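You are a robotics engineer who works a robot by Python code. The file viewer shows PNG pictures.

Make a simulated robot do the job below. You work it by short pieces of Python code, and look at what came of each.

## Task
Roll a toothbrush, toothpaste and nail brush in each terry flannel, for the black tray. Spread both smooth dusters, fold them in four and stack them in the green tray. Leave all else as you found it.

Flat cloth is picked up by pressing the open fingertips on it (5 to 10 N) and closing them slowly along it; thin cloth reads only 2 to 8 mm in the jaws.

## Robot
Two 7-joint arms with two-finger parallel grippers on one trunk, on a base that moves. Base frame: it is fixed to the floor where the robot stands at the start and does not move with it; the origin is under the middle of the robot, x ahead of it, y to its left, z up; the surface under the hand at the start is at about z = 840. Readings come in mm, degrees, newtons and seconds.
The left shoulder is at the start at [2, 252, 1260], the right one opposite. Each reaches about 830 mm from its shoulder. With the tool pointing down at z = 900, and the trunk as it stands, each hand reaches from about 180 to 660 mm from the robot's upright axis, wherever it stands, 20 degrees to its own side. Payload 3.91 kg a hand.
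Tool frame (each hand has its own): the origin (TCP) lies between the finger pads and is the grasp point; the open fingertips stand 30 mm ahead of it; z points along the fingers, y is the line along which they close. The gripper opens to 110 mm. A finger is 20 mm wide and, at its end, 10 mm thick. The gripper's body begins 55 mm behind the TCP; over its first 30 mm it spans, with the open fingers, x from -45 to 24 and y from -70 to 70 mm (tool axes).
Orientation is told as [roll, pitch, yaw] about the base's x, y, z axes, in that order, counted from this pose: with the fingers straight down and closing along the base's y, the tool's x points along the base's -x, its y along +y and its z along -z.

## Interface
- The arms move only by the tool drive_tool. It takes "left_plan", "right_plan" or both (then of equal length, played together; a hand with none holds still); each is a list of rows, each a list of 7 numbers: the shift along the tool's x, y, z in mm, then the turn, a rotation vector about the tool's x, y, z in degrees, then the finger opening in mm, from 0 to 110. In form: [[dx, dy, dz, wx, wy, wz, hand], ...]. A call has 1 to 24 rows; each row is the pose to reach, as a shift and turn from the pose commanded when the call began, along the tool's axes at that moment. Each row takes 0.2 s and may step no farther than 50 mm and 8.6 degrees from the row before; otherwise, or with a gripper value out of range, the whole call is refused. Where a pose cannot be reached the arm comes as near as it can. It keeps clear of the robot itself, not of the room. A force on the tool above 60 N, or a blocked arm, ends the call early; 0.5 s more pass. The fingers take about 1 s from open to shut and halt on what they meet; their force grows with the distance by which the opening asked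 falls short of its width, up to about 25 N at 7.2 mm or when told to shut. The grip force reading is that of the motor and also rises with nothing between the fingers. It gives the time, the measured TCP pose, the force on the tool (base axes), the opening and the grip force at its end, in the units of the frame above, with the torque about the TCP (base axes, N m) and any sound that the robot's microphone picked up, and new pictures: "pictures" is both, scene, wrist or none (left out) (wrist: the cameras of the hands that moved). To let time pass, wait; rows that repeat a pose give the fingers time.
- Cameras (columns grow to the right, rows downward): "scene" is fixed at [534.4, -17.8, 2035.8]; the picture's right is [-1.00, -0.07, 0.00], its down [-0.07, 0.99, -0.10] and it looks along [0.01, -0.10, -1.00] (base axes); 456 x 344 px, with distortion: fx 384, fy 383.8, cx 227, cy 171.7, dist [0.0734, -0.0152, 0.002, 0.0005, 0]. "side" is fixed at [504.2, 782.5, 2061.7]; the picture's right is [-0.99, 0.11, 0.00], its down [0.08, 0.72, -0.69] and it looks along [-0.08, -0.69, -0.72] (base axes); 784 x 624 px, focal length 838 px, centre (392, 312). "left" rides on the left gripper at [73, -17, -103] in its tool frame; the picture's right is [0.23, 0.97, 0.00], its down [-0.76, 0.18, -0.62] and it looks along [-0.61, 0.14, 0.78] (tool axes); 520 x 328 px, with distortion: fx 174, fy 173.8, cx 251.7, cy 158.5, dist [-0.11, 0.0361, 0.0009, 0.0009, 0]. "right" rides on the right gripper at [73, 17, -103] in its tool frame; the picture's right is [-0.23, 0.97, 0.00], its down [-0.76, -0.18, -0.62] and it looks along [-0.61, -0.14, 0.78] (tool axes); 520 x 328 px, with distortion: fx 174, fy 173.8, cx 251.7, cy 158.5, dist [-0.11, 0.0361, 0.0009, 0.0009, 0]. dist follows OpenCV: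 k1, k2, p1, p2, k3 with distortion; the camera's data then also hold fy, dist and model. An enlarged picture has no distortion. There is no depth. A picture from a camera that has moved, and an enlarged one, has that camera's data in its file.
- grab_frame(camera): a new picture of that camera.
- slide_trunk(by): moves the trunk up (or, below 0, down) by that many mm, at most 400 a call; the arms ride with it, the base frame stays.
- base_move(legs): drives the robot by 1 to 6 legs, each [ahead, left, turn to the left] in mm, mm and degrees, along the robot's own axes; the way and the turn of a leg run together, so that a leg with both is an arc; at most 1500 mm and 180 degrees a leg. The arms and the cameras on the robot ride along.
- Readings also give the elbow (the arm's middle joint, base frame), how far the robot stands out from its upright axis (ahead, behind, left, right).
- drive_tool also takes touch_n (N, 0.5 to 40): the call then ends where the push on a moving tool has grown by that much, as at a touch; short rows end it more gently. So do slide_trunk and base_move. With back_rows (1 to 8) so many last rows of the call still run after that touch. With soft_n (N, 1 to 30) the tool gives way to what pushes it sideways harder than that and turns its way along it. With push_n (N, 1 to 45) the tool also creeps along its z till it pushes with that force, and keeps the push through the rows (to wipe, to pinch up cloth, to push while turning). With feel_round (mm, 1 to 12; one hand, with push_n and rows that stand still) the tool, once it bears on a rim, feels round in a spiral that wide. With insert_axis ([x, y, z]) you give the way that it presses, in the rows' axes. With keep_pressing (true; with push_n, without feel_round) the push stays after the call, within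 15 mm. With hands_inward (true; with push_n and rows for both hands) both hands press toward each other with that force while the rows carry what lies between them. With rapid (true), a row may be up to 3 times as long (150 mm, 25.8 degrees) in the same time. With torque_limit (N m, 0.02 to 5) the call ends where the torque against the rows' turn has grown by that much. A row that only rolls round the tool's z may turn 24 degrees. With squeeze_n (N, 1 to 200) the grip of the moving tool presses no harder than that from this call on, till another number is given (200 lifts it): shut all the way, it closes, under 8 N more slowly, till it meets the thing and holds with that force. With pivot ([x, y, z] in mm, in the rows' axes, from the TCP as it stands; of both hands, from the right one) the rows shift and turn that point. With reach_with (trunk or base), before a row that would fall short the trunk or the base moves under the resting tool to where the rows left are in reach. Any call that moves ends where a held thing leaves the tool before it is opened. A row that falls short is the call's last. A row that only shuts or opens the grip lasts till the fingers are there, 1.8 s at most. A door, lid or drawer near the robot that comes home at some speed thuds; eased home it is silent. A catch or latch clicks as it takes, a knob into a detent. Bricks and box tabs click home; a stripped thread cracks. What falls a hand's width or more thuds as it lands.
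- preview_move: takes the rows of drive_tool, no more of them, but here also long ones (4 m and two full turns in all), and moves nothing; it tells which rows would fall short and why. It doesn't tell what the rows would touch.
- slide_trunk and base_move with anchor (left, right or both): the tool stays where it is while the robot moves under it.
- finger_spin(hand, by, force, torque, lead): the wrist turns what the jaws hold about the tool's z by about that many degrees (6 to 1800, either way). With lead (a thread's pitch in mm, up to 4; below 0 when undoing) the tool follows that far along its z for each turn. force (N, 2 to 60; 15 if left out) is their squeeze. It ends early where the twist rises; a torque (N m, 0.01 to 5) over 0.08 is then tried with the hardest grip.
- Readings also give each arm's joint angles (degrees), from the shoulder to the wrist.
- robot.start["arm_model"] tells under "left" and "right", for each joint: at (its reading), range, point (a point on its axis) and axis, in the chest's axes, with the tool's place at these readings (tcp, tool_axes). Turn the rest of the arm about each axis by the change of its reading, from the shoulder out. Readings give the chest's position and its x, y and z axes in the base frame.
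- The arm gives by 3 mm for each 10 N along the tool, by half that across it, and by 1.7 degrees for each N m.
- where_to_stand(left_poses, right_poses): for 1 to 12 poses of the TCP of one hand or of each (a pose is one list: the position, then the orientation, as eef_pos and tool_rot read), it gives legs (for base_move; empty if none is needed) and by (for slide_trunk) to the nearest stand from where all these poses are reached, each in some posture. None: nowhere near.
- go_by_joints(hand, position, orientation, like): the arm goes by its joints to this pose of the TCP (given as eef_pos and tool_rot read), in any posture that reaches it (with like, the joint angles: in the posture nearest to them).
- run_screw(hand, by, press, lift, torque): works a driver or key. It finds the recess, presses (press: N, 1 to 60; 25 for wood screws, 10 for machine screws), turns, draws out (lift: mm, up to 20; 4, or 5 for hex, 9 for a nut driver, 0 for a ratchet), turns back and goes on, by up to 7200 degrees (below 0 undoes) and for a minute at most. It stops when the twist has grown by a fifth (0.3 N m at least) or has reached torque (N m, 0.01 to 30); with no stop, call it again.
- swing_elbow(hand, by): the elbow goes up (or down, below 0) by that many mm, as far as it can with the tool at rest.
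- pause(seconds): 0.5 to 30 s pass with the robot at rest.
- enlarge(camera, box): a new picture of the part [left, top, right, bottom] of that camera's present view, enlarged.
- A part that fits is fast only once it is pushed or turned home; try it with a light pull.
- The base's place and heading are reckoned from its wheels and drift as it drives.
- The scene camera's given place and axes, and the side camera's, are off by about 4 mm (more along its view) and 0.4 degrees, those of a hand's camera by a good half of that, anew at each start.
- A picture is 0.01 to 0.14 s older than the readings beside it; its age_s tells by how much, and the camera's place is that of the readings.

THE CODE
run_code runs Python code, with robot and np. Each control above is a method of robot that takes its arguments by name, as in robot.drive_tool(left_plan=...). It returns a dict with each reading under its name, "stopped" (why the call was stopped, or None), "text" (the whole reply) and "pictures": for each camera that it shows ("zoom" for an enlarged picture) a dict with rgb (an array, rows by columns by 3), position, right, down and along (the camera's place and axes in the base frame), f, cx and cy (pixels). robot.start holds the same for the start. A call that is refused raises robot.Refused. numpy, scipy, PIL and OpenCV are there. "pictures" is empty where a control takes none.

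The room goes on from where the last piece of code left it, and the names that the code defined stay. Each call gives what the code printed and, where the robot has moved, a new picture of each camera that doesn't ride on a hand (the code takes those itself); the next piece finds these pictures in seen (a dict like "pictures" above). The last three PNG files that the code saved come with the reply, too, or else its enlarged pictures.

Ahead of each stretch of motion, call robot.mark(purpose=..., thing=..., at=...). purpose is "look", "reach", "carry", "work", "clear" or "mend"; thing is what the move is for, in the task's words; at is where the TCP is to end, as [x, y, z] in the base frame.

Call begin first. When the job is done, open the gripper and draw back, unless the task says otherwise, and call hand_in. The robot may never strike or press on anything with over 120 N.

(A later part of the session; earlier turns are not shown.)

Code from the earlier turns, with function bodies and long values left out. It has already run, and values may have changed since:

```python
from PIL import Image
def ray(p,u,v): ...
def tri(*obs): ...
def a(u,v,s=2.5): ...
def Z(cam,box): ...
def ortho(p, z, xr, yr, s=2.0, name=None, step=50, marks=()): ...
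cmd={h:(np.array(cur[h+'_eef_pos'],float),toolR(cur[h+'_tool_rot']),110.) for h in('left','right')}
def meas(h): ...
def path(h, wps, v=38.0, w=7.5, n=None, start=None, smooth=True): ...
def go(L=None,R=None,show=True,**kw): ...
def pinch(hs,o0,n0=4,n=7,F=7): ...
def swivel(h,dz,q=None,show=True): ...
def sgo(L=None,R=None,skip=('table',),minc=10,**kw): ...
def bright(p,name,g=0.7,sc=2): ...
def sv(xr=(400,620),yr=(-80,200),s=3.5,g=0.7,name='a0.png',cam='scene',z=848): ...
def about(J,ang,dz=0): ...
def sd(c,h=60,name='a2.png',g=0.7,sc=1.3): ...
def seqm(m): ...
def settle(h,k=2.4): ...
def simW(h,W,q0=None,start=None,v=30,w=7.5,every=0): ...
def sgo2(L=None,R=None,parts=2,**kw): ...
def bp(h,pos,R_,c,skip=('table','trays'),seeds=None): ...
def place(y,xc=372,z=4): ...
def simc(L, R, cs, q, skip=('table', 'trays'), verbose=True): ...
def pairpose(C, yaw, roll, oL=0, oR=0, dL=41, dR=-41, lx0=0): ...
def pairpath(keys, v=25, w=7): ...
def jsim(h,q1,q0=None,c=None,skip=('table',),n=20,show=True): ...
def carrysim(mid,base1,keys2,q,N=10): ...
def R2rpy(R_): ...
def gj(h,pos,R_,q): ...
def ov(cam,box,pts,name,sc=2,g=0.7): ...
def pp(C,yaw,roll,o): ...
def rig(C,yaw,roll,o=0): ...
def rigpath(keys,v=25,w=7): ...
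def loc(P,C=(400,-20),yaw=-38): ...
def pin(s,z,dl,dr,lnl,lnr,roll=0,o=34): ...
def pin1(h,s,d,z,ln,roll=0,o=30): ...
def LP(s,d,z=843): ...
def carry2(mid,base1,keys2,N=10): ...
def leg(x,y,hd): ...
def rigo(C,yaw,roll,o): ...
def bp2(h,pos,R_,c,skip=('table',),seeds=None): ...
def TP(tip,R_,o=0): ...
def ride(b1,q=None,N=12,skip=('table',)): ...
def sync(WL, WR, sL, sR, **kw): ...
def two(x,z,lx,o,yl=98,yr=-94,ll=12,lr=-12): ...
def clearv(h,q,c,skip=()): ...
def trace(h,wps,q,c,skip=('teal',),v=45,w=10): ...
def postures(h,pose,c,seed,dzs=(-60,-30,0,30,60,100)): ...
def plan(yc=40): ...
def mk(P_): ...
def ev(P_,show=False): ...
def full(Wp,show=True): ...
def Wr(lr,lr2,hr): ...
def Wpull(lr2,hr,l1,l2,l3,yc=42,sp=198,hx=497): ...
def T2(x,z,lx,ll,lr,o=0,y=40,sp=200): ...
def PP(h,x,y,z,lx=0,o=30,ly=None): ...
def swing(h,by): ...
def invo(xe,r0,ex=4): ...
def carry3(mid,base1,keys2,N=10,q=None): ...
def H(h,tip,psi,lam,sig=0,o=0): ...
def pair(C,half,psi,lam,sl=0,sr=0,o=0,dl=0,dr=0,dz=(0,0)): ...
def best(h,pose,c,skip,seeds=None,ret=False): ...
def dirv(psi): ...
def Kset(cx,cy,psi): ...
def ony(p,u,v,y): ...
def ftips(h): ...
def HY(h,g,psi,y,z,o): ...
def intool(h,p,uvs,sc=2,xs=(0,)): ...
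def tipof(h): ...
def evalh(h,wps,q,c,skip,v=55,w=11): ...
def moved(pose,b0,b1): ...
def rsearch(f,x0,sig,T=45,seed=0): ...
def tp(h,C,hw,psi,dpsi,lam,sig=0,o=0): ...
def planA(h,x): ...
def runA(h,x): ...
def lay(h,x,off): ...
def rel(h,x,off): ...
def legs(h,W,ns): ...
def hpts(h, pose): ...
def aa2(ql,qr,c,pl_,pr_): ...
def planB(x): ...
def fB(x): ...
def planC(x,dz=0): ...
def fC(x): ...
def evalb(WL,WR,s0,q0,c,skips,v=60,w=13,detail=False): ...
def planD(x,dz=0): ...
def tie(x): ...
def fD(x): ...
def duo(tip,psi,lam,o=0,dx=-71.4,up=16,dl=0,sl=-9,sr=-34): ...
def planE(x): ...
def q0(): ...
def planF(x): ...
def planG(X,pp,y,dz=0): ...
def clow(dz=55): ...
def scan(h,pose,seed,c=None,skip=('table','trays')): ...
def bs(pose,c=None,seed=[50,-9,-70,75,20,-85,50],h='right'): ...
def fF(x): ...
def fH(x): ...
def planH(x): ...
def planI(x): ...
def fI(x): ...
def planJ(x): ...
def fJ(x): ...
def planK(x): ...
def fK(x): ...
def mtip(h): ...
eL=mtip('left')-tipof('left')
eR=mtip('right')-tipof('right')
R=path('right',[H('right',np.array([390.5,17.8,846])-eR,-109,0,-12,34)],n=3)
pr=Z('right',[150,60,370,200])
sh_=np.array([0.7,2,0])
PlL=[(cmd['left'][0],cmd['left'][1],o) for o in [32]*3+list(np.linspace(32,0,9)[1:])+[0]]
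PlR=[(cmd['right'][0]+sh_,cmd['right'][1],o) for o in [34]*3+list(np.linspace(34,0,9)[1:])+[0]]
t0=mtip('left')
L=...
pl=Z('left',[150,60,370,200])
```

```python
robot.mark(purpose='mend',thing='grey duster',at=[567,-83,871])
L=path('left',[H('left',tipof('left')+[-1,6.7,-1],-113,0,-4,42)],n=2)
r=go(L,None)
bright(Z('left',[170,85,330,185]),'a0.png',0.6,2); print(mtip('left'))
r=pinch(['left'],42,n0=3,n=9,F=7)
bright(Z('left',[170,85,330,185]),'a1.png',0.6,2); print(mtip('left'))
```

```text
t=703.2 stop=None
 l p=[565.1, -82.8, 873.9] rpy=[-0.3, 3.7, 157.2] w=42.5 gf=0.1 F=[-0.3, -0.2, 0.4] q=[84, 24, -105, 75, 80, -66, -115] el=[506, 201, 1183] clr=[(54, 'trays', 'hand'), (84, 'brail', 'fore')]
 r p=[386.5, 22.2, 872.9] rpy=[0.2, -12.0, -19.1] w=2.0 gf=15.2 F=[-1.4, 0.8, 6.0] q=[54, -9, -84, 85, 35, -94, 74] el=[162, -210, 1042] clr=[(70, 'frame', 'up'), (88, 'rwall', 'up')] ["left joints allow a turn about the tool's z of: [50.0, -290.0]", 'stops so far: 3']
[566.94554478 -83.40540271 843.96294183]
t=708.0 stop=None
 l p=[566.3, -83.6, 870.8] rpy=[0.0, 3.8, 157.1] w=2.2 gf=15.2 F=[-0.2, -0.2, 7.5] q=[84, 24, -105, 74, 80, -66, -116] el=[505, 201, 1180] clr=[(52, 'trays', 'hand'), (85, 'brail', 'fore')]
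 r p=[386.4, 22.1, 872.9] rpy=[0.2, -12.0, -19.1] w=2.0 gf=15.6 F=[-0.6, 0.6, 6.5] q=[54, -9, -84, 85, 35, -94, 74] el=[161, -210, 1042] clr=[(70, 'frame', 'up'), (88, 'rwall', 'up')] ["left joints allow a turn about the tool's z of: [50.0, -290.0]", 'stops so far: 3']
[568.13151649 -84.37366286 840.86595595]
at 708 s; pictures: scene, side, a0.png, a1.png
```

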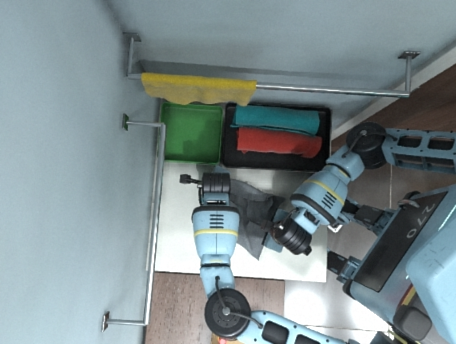

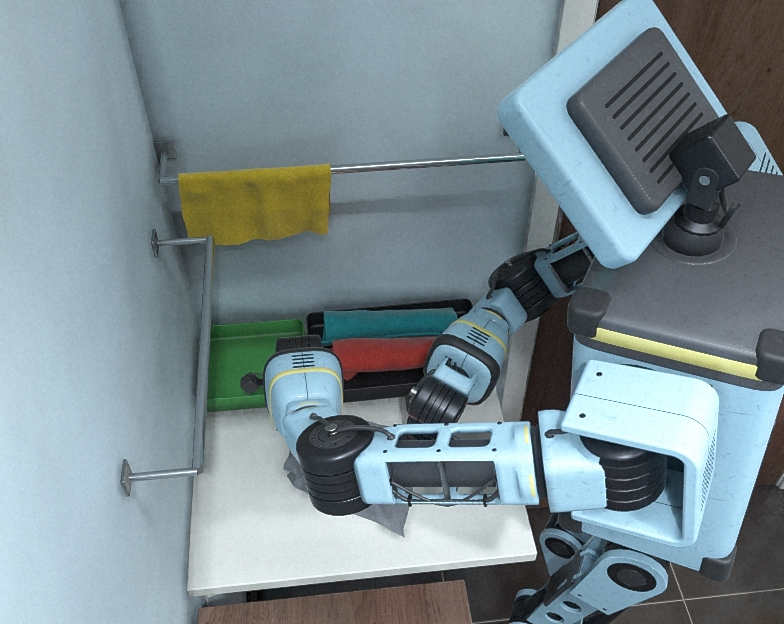

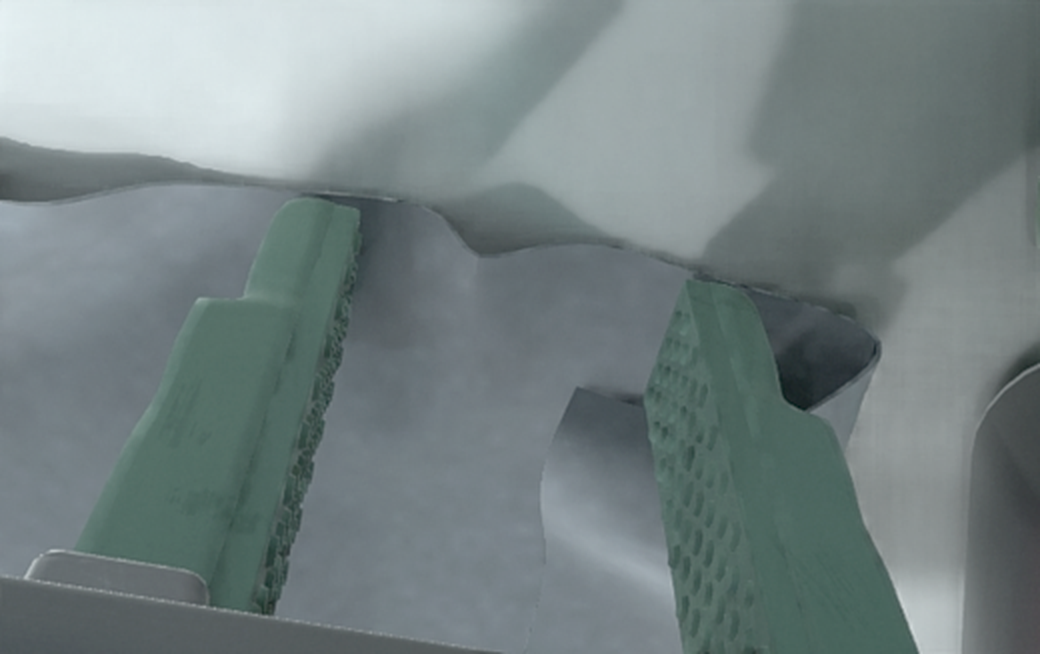

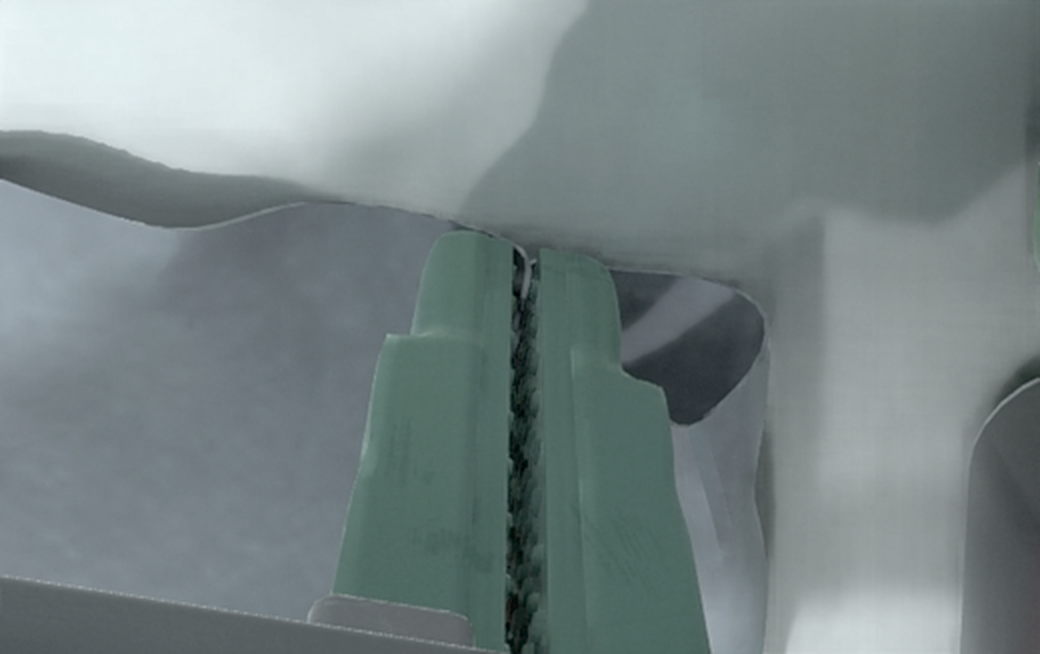

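```python
settle('left'); settle('right'); tl,tr=tipof('left'),tipof('right'); print(tl,tr)
def bothK(Cc,th,half,z,yl,yr):
    Cc=np.array([Cc[0],Cc[1],z]); e=dirv(th)
    return H('left',Cc+e*half,th-90+yl[0],yl[1],yl[2],0),H('right',Cc-e*half+[-4,0,0],th-90+yr[0],yr[1],yr[2],0)
def planK(x):
    K=[(H('left',tl+[1,0,22],-112,-4,-4,0),H('right',tr+[-1,-2,22],-107,0,-16,0)),
       bothK((485+x[1],-38+x[2]),-22+x[3],106,975,(x[4],-18+x[5],-5+x[6]),(6+x[7],-5+x[8],-30+x[9])),
       bothK((515+x[10],-15+x[11]),25+x[12],106,985,(x[13],-30+x[14],x[15]),(x[16],-22+x[17],-28+x[18])),
       bothK((578,-15),86,107,968,(-8+x[19],-36+x[20],x[21]),(-8+x[22],-46+x[23],-3+x[24])),
       bothK((552,-13),86,107,928,(-8+x[19],-32+x[25],x[21]),(-8+x[22],-38+x[26],-3+x[24])),
       bothK((490,-9),86,107,866,(x[27],-25,-8+x[28]),(x[29],-26,-8+x[30])),
       bothK((464,-7),86,107,852,(x[27],-24,-8+x[28]),(x[29],-24,-8+x[30]))]
    return [k[0] for k in K],[k[1] for k in K]
sK=np.array([3,15,15,8]+[6,8,8]*2+[20,20,12]+[6,8,8]*2+[6,8,8]*2+[6,6]+[5,6,5,6],float)
def fK(x):
    if x[24]>8 or x[30]>12: return -1e9
    WL,WR=planK(x); m,_=evalb(WL,WR,cmd,q0(),None,('table',),v=80,w=20); return np.minimum(m,34).min()*2+np.minimum(m,34).mean()*4-0.2*np.sum((x/sK)**2)
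xK=rsearch(fK,np.zeros(31),sK*.8,T=170); print(xK.round(0))
WL,WR=planK(xK); m,q=evalb(WL,WR,cmd,q0(),None,('table',),detail=True)
```

```text
[568.13151649 -84.37366286 837.74095595] [392.32820798  20.15799425 840.84741742]
evals 888 score 147.8
[ -4.  56.   9.  11.   4. -22. -14.   4.   2.  11. -22.  93.   8.   8.
  10.  -5.  -1.   6.  12.   3. -15.  11. -25.  -5.   5.  -4. -12.   4.
   4. -34.  11.]
0 (54, 'err') (44, 'j2') 97 [85, 27, -103, 78, 81, -64, -115] [56, -8, -85, 91, 33, -95, 75] [162, -219, 1047]
1 (41, 'brail wrist') (38, 'frame up') 105 [83, 55, -93, 100, 67, -35, -94] [69, -7, -78, 95, 44, -99, 58] [196, -248, 1111]
2 (50, 'brail wrist') (38, 'frame up') 122 [87, 75, -92, 125, 65, -70, -50] [75, -8, -86, 102, 47, -99, 36] [210, -247, 1140]
3 (39, 'jl') (21, 'rrail_s up') 75 [70, 68, -94, 134, 9, -73, 12] [75, -11, -91, 70, 17, -87, 1] [215, -229, 1138]
4 (44, 'jl') (30, 'j2') 74 [71, 68, -94, 131, 25, -68, 9] [71, -9, -93, 74, 15, -87, 4] [203, -237, 1116]
5 (53, 'err') (31, 'frame up') 32 [67, 51, -94, 125, 36, -92, 23] [66, -4, -87, 76, 32, -89, -3] [183, -254, 1091]
6 (54, 'err') (20, 'frame up') 37 [64, 50, -96, 127, 34, -93, 27] [64, -2, -87, 81, 33, -90, -2] [170, -265, 1079]
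at 708 s; pictures: none, as the robot has not moved
```

```python
robot.mark(purpose='work',thing='grey duster',at=[float(v) for v in WL[1][0].round()])
L,R=sync(WL[:2],WR[:2],cmd['left'],cmd['right'],v=20,w=6)
r=sgo(L,R,skip=('table',),minc=10)
ps=sv((380,700),(-130,130),3,z=900,name='a0.png')
pr=robot.grab_frame(camera='right')['pictures']['right']; bright(pr,'a1.png',0.6,2)
sd([540,-20,900],140,'a2.png');
```

```text
sim left {'c': (36, 'brail', 'wrist', 9), 's': 197, 'e': 0.3} [ 83.  55. -93. 100.  67. -35. -94.] [ 502.  378. 1207.]
sim right {'c': (33, 'frame', 'up', 9), 's': 77, 'e': 0.3} [ 69.  -7. -78.  95.  44. -99.  58.] [ 196. -248. 1110.]
sim arm-arm 57
preview: every row is in reach
t=710.4 stop=None
 l p=[637.4, -28.8, 997.2] rpy=[41.1, 14.3, -174.2] w=2.2 gf=15.3 F=[0.1, -0.5, -0.1] q=[83, 56, -92, 100, 67, -36, -94] el=[502, 379, 1206] clr=[(35, 'brail', 'wrist'), (43, 'bwall', 'hand')]
 r p=[423.3, -7.1, 1003.5] rpy=[-3.3, -18.9, 0.3] w=2.0 gf=15.1 F=[-0.3, 0.4, 0.1] q=[69, -7, -78, 95, 44, -100, 58] el=[197, -247, 1110] clr=[(34, 'frame', 'up'), (51, 'rwall', 'up')] ["left joints allow a turn about the tool's z of: [120.0, -330.0]", "right joints allow a turn about the tool's z of: [80.0, -250.0]", 'stops so far: 3']
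at 711 s; pictures: scene, side, a0.png, a1.png, a2.png
```

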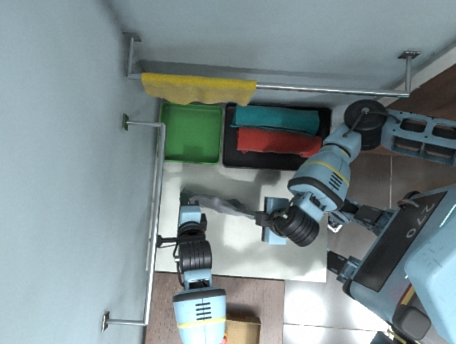

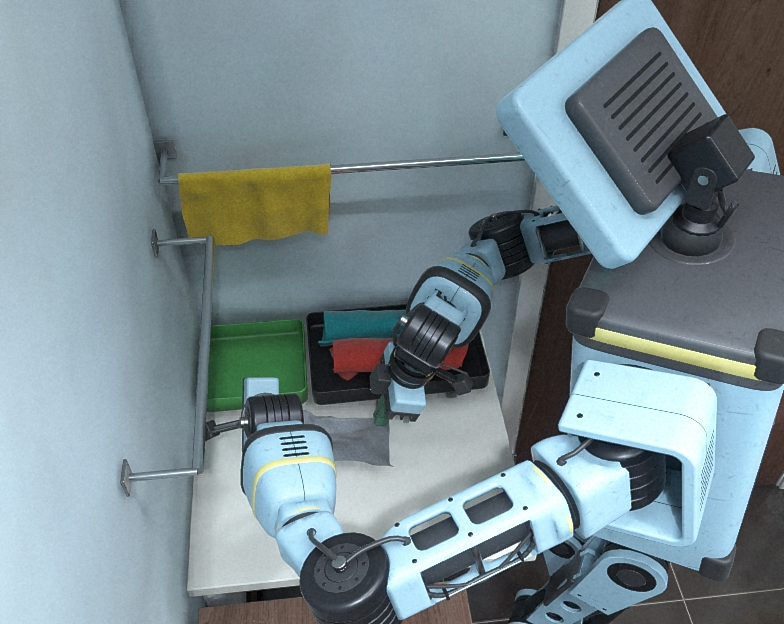

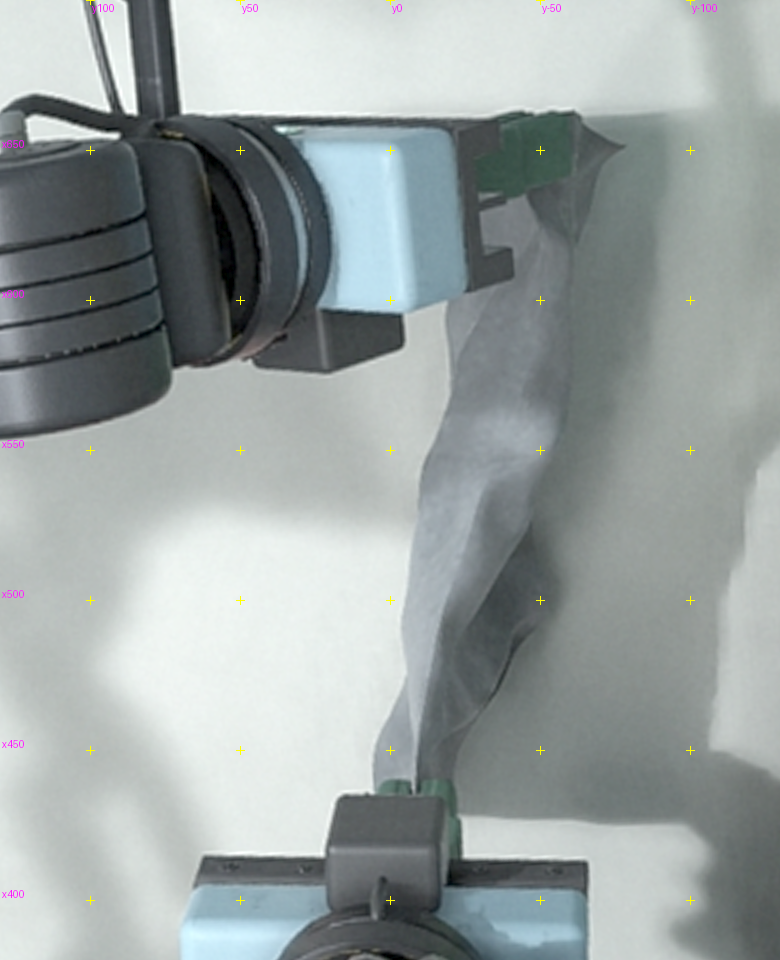

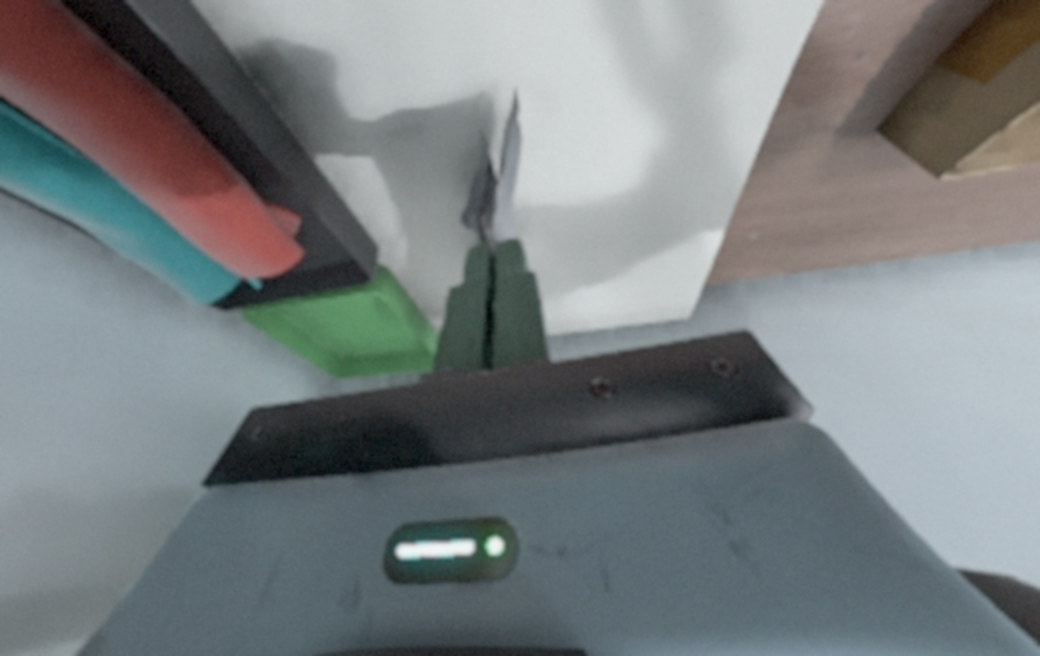

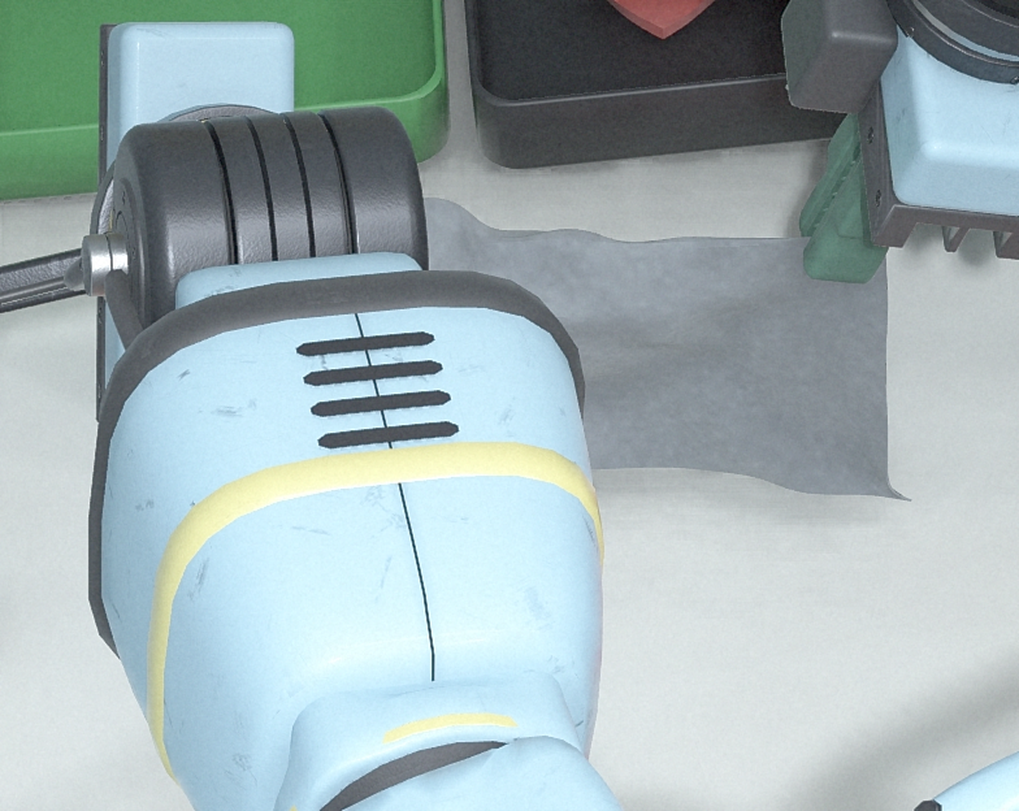

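```python
pr=Z('right',[200,30,290,135]); bright(pr,'a0.png',0.55,2)
pl=robot.grab_frame(camera='left')['pictures']['left']; bright(pl,'a1.png',0.6,2)
ps=Z('scene',[175,185,270,225]); bright(ps,'a2.png',0.6,2.3)
```

```text
at 711 s; pictures: a0.png, a1.png, a2.png
```

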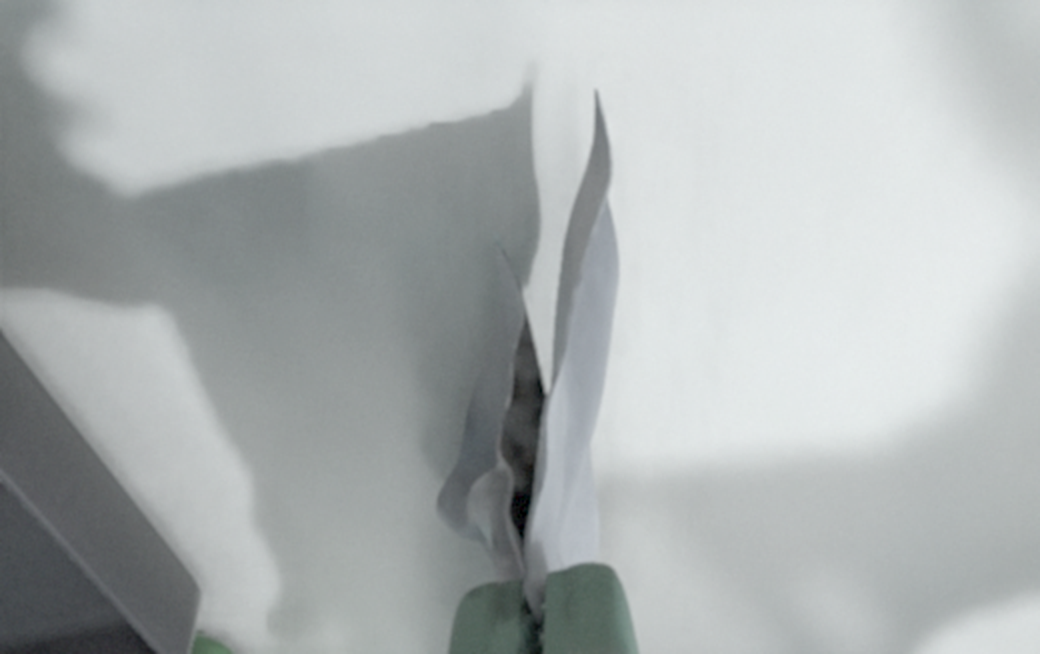

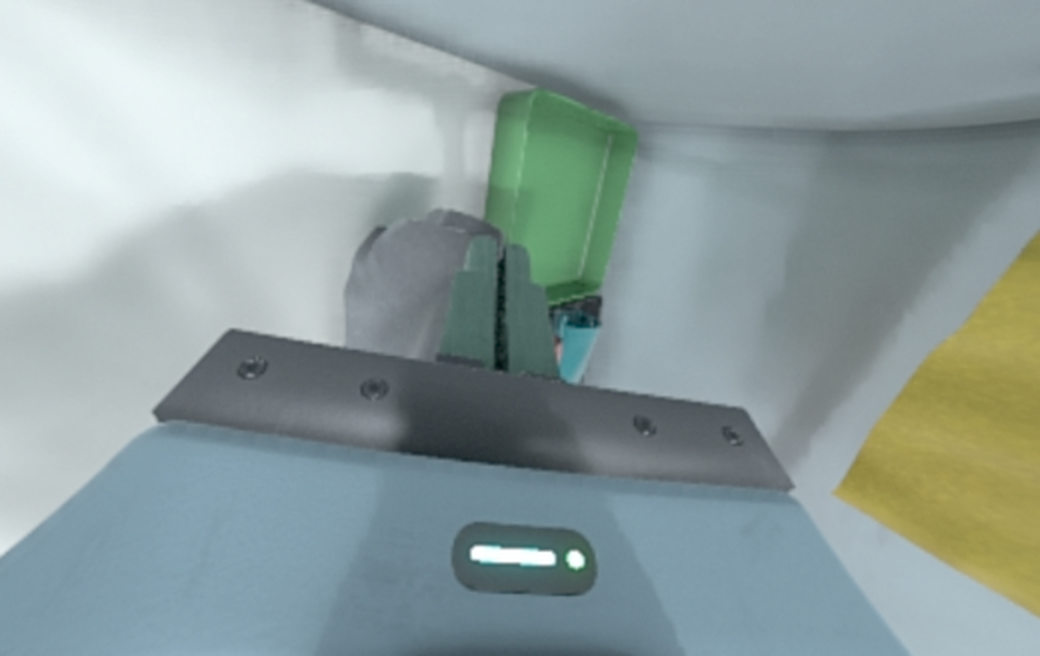

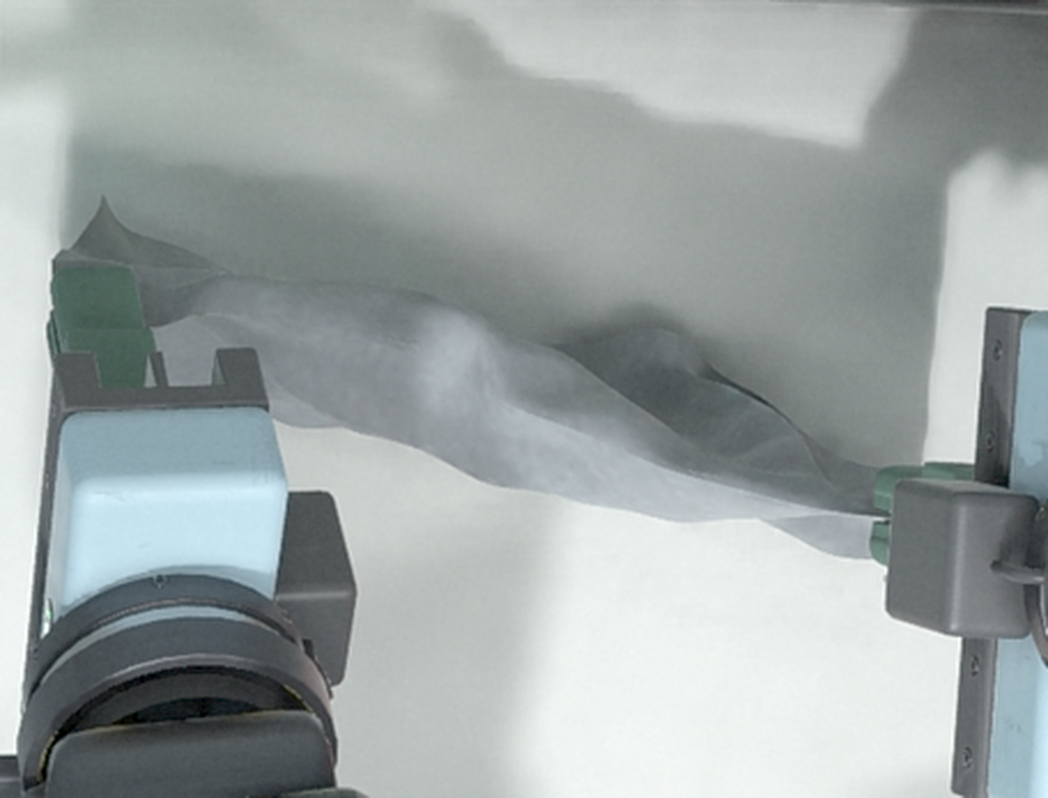

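```python
pl=Z('left',[160,90,265,185]); bright(pl,'a0.png',0.55,2)
ps=Z('scene',[220,192,262,224]); bright(ps,'a1.png',0.5,2.3)
p4=Z('side',[320,405,400,475]); bright(p4,'a2.png',0.7,1.3)
print(pl['position'],pr['position'])
```

```text
[ 683.16830784   54.57675454 1081.22015126] [ 321.09329077   15.10078712 1075.32723024]
at 711 s; pictures: a0.png, a1.png, a2.png
```

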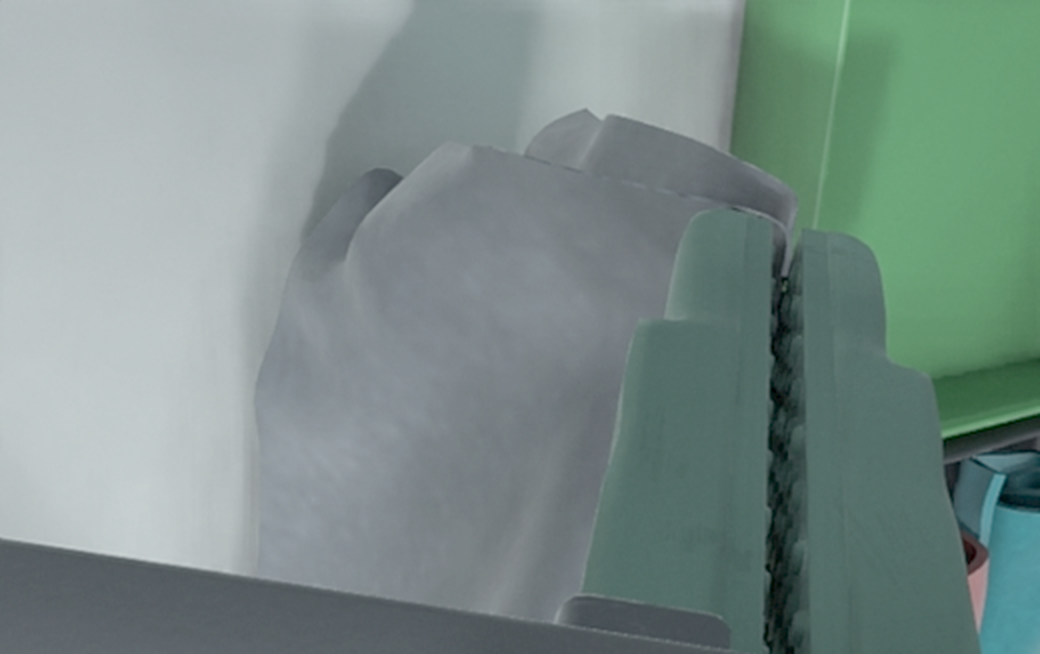

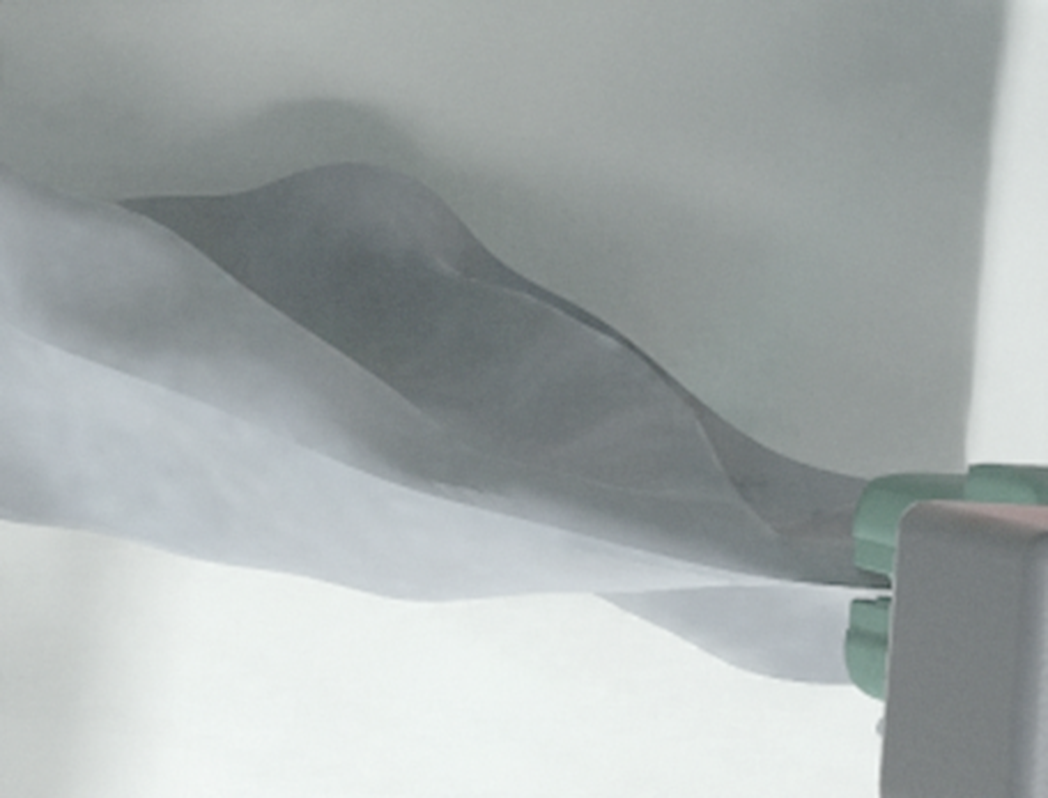

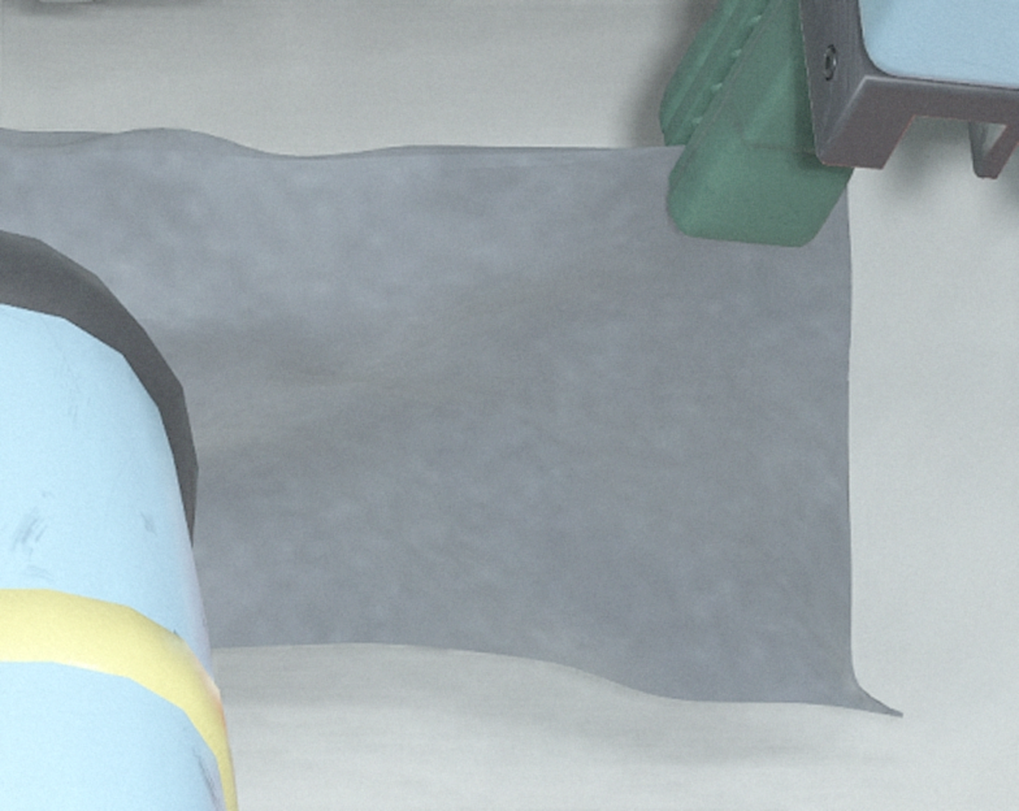

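```python
Qp=tri((pr,*a(597,92,2)),(p4,*a(902,714,1.3))); print('Q',Qp)
ps5=Z('scene',[175,185,270,225])
print('TR',tri((pl,*a(585,110,2)),(ps5,*a(103,198,2.3))))
print('kink',tri((pl,*a(608,116,2)),(ps5,*a(57,252,2.3))))
tl,tr=mtip('left'),mtip('right'); print(tl,tr)
o,dd=ray(pr,*a(500,250,2))
for z in(860,870,880,890,900): print('A?',(o+dd*(z-o[2])/dd[2]).round(1))
for uv in[(460,145),(380,170),(345,260),(255,395),(260,570)]:
    print(uv,ony(pl,*a(*uv,2),-35).round(1),ony(pl,*a(*uv,2),-50).round(1))
```

```text
Q (array([414.7,   4. , 854.2]), [0.8, 0.8])
TR (array([652.8, -79.3, 884. ]), [0.1, 0.1])
kink (array([658.6, -61.9, 917.5]), [1.6, 1.6])
[644.94825414 -47.85601203 975.29355655] [433.01031822  -8.77610091 975.16450273]
A? [436.4 -21.8 860. ]
A? [431.1 -20.1 870. ]
A? [425.7 -18.4 880. ]
A? [420.3 -16.7 890. ]
A? [415.  -14.9 900. ]
(460, 145) [652.1 -35.  916.4] [646.9 -50.  888.8]
(380, 170) [642.7 -35.  888.9] [635.9 -50.  856.7]
(345, 260) [622.9 -35.  873.9] [612.9 -50.  839.2]
(255, 395) [577.9 -35.  823.3] [560.3 -50.  780.1]
(260, 570) [530.  -35.  819.6] [504.3 -50.  775.8]
at 711 s; pictures: 1318_zoom.png
```

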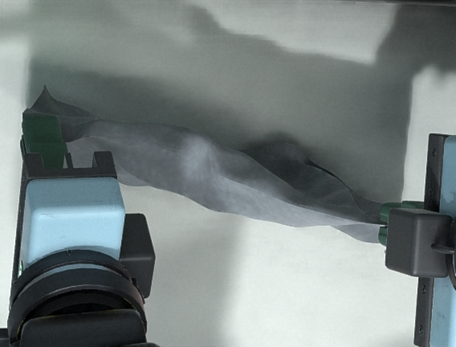

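```python
def planL(x):
    th=-6+x[0]; e=dirv(th+90); C0=np.array([512+x[1],-108,0.])
    K=[bothK(C0,th,107,968,(x[2],-40+x[3],-8+x[4]),(x[5],0+x[6],-22+x[7])),
       bothK(C0+e*34,th,107,926,(x[2],-34+x[3],-8+x[4]),(x[5],0+x[6],-20+x[7])),
       bothK(C0+e*92,th,107,868,(x[8],-26+x[9],-6+x[10]),(x[11],-4+x[12],-18+x[13])),
       bothK(C0+e*114,th,107,852,(x[8],-24+x[9],-6+x[10]),(x[11],-4+x[12],-18+x[13]))]
    return [k[0] for k in K],[k[1] for k in K]
sL=np.array([3,8]+[6,8,6]*4,float)
for dz in(0,-45):
    qs=q0()
    if dz: qs['right']=swivel('right',dz)
    m,q=evalb(*planL(np.zeros(14)),cmd,qs,None,('table',),detail=True)
```

```text
0 (32, 'brail wrist') (-42, 'frame up') 144 [84, 44, -92, 89, 86, -38, -107] [65, 10, -75, 110, 43, -97, 60] [142, -327, 1091]
1 (43, 'brail fore') (-13, 'frame up') 164 [83, 45, -95, 88, 84, -40, -108] [62, 5, -79, 104, 39, -95, 61] [149, -298, 1074]
2 (45, 'bwall hand') (16, 'frame up') 162 [80, 47, -98, 85, 85, -42, -114] [59, -6, -86, 90, 34, -93, 63] [168, -236, 1059]
3 (43, 'bwall hand') (35, 'j2') 157 [79, 48, -99, 85, 84, -42, -115] [58, -9, -88, 86, 32, -91, 64] [170, -215, 1054]
swivel -45 [  58.  -10.  -68.   95.   31. -107.   48.] [ 178. -214. 1064.] [(66, 'frame', 'up'), (84, 'rwall', 'up'), (113, 'rrail_s', 'up')] 84
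0 (32, 'brail wrist') (-2, 'frame up') 144 [84, 44, -92, 89, 86, -38, -107] [53, 5, -63, 110, 32, -106, 49] [125, -287, 1039]
1 (43, 'brail fore') (24, 'frame up') 164 [83, 45, -95, 88, 84, -40, -108] [51, 1, -68, 104, 28, -102, 50] [127, -261, 1026]
2 (45, 'bwall hand') (45, 'j2') 162 [80, 47, -98, 85, 85, -42, -114] [48, -7, -76, 90, 22, -98, 53] [140, -207, 1019]
3 (43, 'bwall hand') (27, 'j2') 157 [79, 48, -99, 85, 84, -42, -115] [47, -10, -77, 86, 21, -96, 54] [142, -188, 1017]
at 711 s; pictures: none, as the robot has not moved
```

```python
def planL(x):
    th=-4+x[0]; e=dirv(th+90); C0=np.array([514+x[1],-105,0.])
    K=[bothK(C0,th,107,968,(x[2],-40+x[3],-8+x[4]),(x[5],-22+x[6],-18+x[7])),
       bothK(C0+e*34,th,107,926,(x[2],-34+x[3],-8+x[4]),(x[5],-15+x[6],-17+x[7])),
       bothK(C0+e*92,th,107,868,(x[8],-26+x[9],-8+x[10]),(x[11],-4+x[12],-16+x[13])),
       bothK(C0+e*114,th,107,852,(x[8],-24+x[9],-8+x[10]),(x[11],-2+x[12],-16+x[13]))]
    return [k[0] for k in K],[k[1] for k in K]
def fL(x):
    m,_=evalb(*planL(x),cmd,q0(),None,('table',),v=50,w=15); return np.minimum(m,34).min()*2+np.minimum(m,34).mean()*4-0.5*np.sum((x/sL)**2)
xL=rsearch(fL,np.zeros(14),sL*.8,T=50); print(xL.round(0))
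WL,WR=planL(xL); m,q=evalb(WL,WR,cmd,q0(),None,('table',),detail=True)
```

```text
evals 551 score 133.1
[  2.  28.   4.  -8.  -0.   6. -12.  -6.   0.  -1.  -1.  -2.  -2. -10.]
0 (41, 'brail fore') (11, 'rrail_s up') 137 [80, 47, -90, 89, 78, -29, -97] [84, -4, -100, 100, 40, -102, 58] [212, -280, 1180]
1 (43, 'bwall hand') (27, 'frame up') 167 [79, 49, -93, 89, 78, -31, -99] [79, -6, -101, 95, 39, -97, 60] [210, -263, 1152]
2 (35, 'bwall hand') (30, 'frame up') 168 [79, 49, -98, 85, 79, -40, -107] [68, -6, -97, 90, 35, -83, 71] [190, -250, 1098]
3 (35, 'bwall hand') (42, 'j2') 167 [78, 50, -99, 85, 79, -40, -108] [66, -8, -98, 87, 33, -81, 71] [189, -234, 1088]
at 711 s; pictures: none, as the robot has not moved
```

```python
qs=q0(); qs['right']=swivel('right',-42)
def fL(x):
    m,_=evalb(*planL(x),cmd,qs,None,('table',),v=50,w=15); return np.minimum(m,34).min()*2+np.minimum(m,34).mean()*4-0.5*np.sum((x/sL)**2)
xL=rsearch(fL,np.zeros(14),sL*.8,T=50); print(xL.round(0))
WL,WR=planL(xL); m,q=evalb(WL,WR,cmd,qs,None,('table',),detail=True)
```

```text
swivel -42 [  59.  -10.  -69.   95.   32. -106.   49.] [ 180. -218. 1067.] [(62, 'frame', 'up'), (80, 'rwall', 'up'), (111, 'rrail_s', 'up')] 86
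evals 515 score 178.4
[-6. 32.  8.  1. -6. -3.  4.  3.  9.  2. -8.  8.  4. -6.]
0 (33, 'brail fore') (30, 'frame up') 105 [84, 42, -92, 87, 72, -38, -93] [79, -7, -87, 86, 52, -105, 66] [214, -260, 1159]
1 (42, 'bwall hand') (40, 'j2') 106 [82, 43, -94, 86, 71, -40, -96] [74, -8, -87, 82, 50, -98, 67] [209, -245, 1133]
2 (39, 'bwall hand') (41, 'frame up') 120 [80, 45, -98, 85, 65, -43, -94] [67, -7, -93, 84, 40, -78, 64] [191, -242, 1095]
3 (36, 'bwall hand') (32, 'j2') 128 [79, 46, -99, 84, 65, -42, -95] [65, -10, -93, 80, 39, -75, 64] [191, -225, 1086]
at 711 s; pictures: none, as the robot has not moved
```

```python
def planL(x):
    th=-4+x[0]; e=dirv(th+90); C0=np.array([530+x[1],-103,0.])
    K=[bothK(C0,th,107,968,(x[2],-40+x[3],-10+x[4]),(x[5],-10+x[6],-34+x[7])),
       bothK(C0+e*34,th,107,926,(x[2],-34+x[3],-10+x[4]),(x[5],-8+x[6],-30+x[7])),
       bothK(C0+e*92,th,107,868,(x[8],-26+x[9],-8+x[10]),(x[11],-2+x[12],-24+x[13])),
       bothK(C0+e*114,th,107,852,(x[8],-24+x[9],-8+x[10]),(x[11],0+x[12],-22+x[13]))]
    return [k[0] for k in K],[k[1] for k in K]
res={}
for nm,qq in(('now',q0()),('low',qs)):
    def fL(x):
        if abs(x[1])>15 or abs(x[0])>6: return -1e9
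        m,_=evalb(*planL(x),cmd,qq,None,('table',),v=50,w=15); return np.minimum(m,34).min()*2+np.minimum(m,34).mean()*4-0.5*np.sum((x/sL)**2)
    res[nm]=rsearch(fL,np.zeros(14),sL*.8,T=40); print(nm,res[nm].round(0))
    m,q=evalb(*planL(res[nm]),cmd,qq,None,('table',),detail=True)
```

```text
evals 533 score 163.2
now [ -5.  11.   2.  -2.  -5. -21.  -3.   2.  -2.   1. -10.   1.   1.  -9.]
0 (34, 'brail fore') (22, 'rrail_s up') 122 [83, 44, -92, 88, 76, -35, -100] [82, -5, -95, 95, 44, -104, 91] [214, -268, 1169]
1 (42, 'bwall hand') (30, 'j2') 119 [81, 45, -94, 87, 74, -36, -102] [77, -10, -96, 87, 43, -99, 91] [216, -238, 1146]
2 (38, 'bwall hand') (34, 'frame up') 137 [79, 47, -99, 86, 69, -37, -106] [72, -6, -104, 91, 32, -76, 84] [199, -252, 1116]
3 (35, 'bwall hand') (34, 'j2') 148 [78, 49, -100, 86, 69, -37, -108] [70, -9, -104, 86, 33, -73, 84] [200, -233, 1106]
evals 721 score 173.5
low [ -6.  14.   1.  -2.  -6.  -5.  -2.  -1.   2.  -0. -10.   8.   3.  -5.]
0 (35, 'brail fore') (24, 'frame up') 136 [83, 43, -92, 86, 80, -34, -106] [59, -1, -76, 103, 15, -107, 60] [158, -261, 1059]
1 (35, 'bwall hand') (46, 'jl') 143 [82, 45, -95, 85, 78, -35, -108] [56, -6, -78, 95, 15, -103, 61] [159, -231, 1046]
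2 (37, 'bwall hand') (54, 'err') 142 [80, 47, -99, 86, 66, -37, -100] [51, -5, -79, 89, 20, -83, 54] [142, -223, 1026]
3 (35, 'bwall hand') (40, 'j2') 139 [79, 48, -100, 85, 66, -37, -102] [50, -8, -79, 84, 21, -80, 54] [146, -204, 1024]
at 711 s; pictures: none, as the robot has not moved
```

```python
robot.mark(purpose='work',thing='grey duster',at=[660,-5,880])
swing('right',-42)
WL,WR=planL(res['low']); m,q=evalb(WL,WR,cmd,q0(),None,('table',),detail=True)
if m.min()>15:
    L,R=sync(WL[:1],WR[:1],cmd['left'],cmd['right'],v=20,w=6)
    r=sgo(L,R,skip=('table',),minc=10)
    ps=sv((380,700),(-170,90),3,z=880,name='a0.png')
    sd([540,-90,900],140,'a2.png');
```

```text
t=712.4 stop=None
 l p=[637.2, -29.0, 996.8] rpy=[40.9, 14.3, -174.3] w=2.2 gf=15.2 F=[0.1, -0.3, 0.4] q=[83, 55, -92, 100, 67, -36, -94] el=[502, 379, 1206] clr=[(35, 'brail', 'wrist'), (44, 'bwall', 'hand')]
 r p=[423.5, -7.3, 1003.3] rpy=[-3.2, -18.8, 0.2] w=2.0 gf=15.1 F=[-0.8, 0.0, 0.2] q=[59, -10, -69, 95, 33, -106, 49] el=[180, -219, 1070] clr=[(61, 'frame', 'up'), (79, 'rwall', 'up')] ['stops so far: 3']
tool moved [ 0.6  0.2 -0.1]
0 (35, 'brail fore') (23, 'frame up') 136 [83, 43, -92, 86, 81, -34, -107] [59, -1, -77, 103, 16, -107, 60] [158, -262, 1061]
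1 (35, 'bwall hand') (47, 'jl') 143 [81, 45, -95, 85, 79, -35, -108] [56, -6, -78, 95, 16, -103, 62] [160, -232, 1049]
2 (37, 'bwall hand') (54, 'err') 142 [79, 47, -99, 86, 66, -37, -100] [51, -5, -79, 89, 21, -83, 54] [143, -224, 1028]
3 (35, 'bwall hand') (40, 'j2') 139 [78, 48, -101, 85, 66, -37, -102] [50, -8, -80, 84, 22, -80, 54] [147, -205, 1026]
sim left {'c': (24, 'bwall', 'hand', 3), 's': 237, 'e': 0} [  83.   43.  -92.   86.   80.  -34. -107.] [ 514.  312. 1195.]
sim right {'c': (18, 'frame', 'up', 3), 's': 92, 'e': 0} [  59.   -1.  -77.  103.   16. -107.   60.] [ 158. -262. 1061.]
sim arm-arm 107
preview: every row is in reach
t=713.9 stop=None
 l p=[644.6, -101.5, 989.1] rpy=[42.7, 11.5, -178.3] w=2.2 gf=15.1 F=[0.4, -0.2, 0.3] q=[82, 43, -91, 86, 80, -34, -106] el=[514, 311, 1193] clr=[(25, 'bwall', 'hand'), (26, 'brail', 'fore')]
 r p=[419.4, -74.8, 992.2] rpy=[-14.7, -33.4, -6.7] w=2.0 gf=15.4 F=[-0.9, 0.6, 0.0] q=[62, -1, -79, 103, 19, -106, 62] el=[164, -268, 1071] clr=[(12, 'frame', 'up'), (30, 'rwall', 'up')] ["left joints allow a turn about the tool's z of: [60.0, -290.0]", "right joints allow a turn about the tool's z of: [90.0, -280.0]", 'stops so far: 3']
at 715 s; pictures: scene, side, a0.png, a2.png
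```

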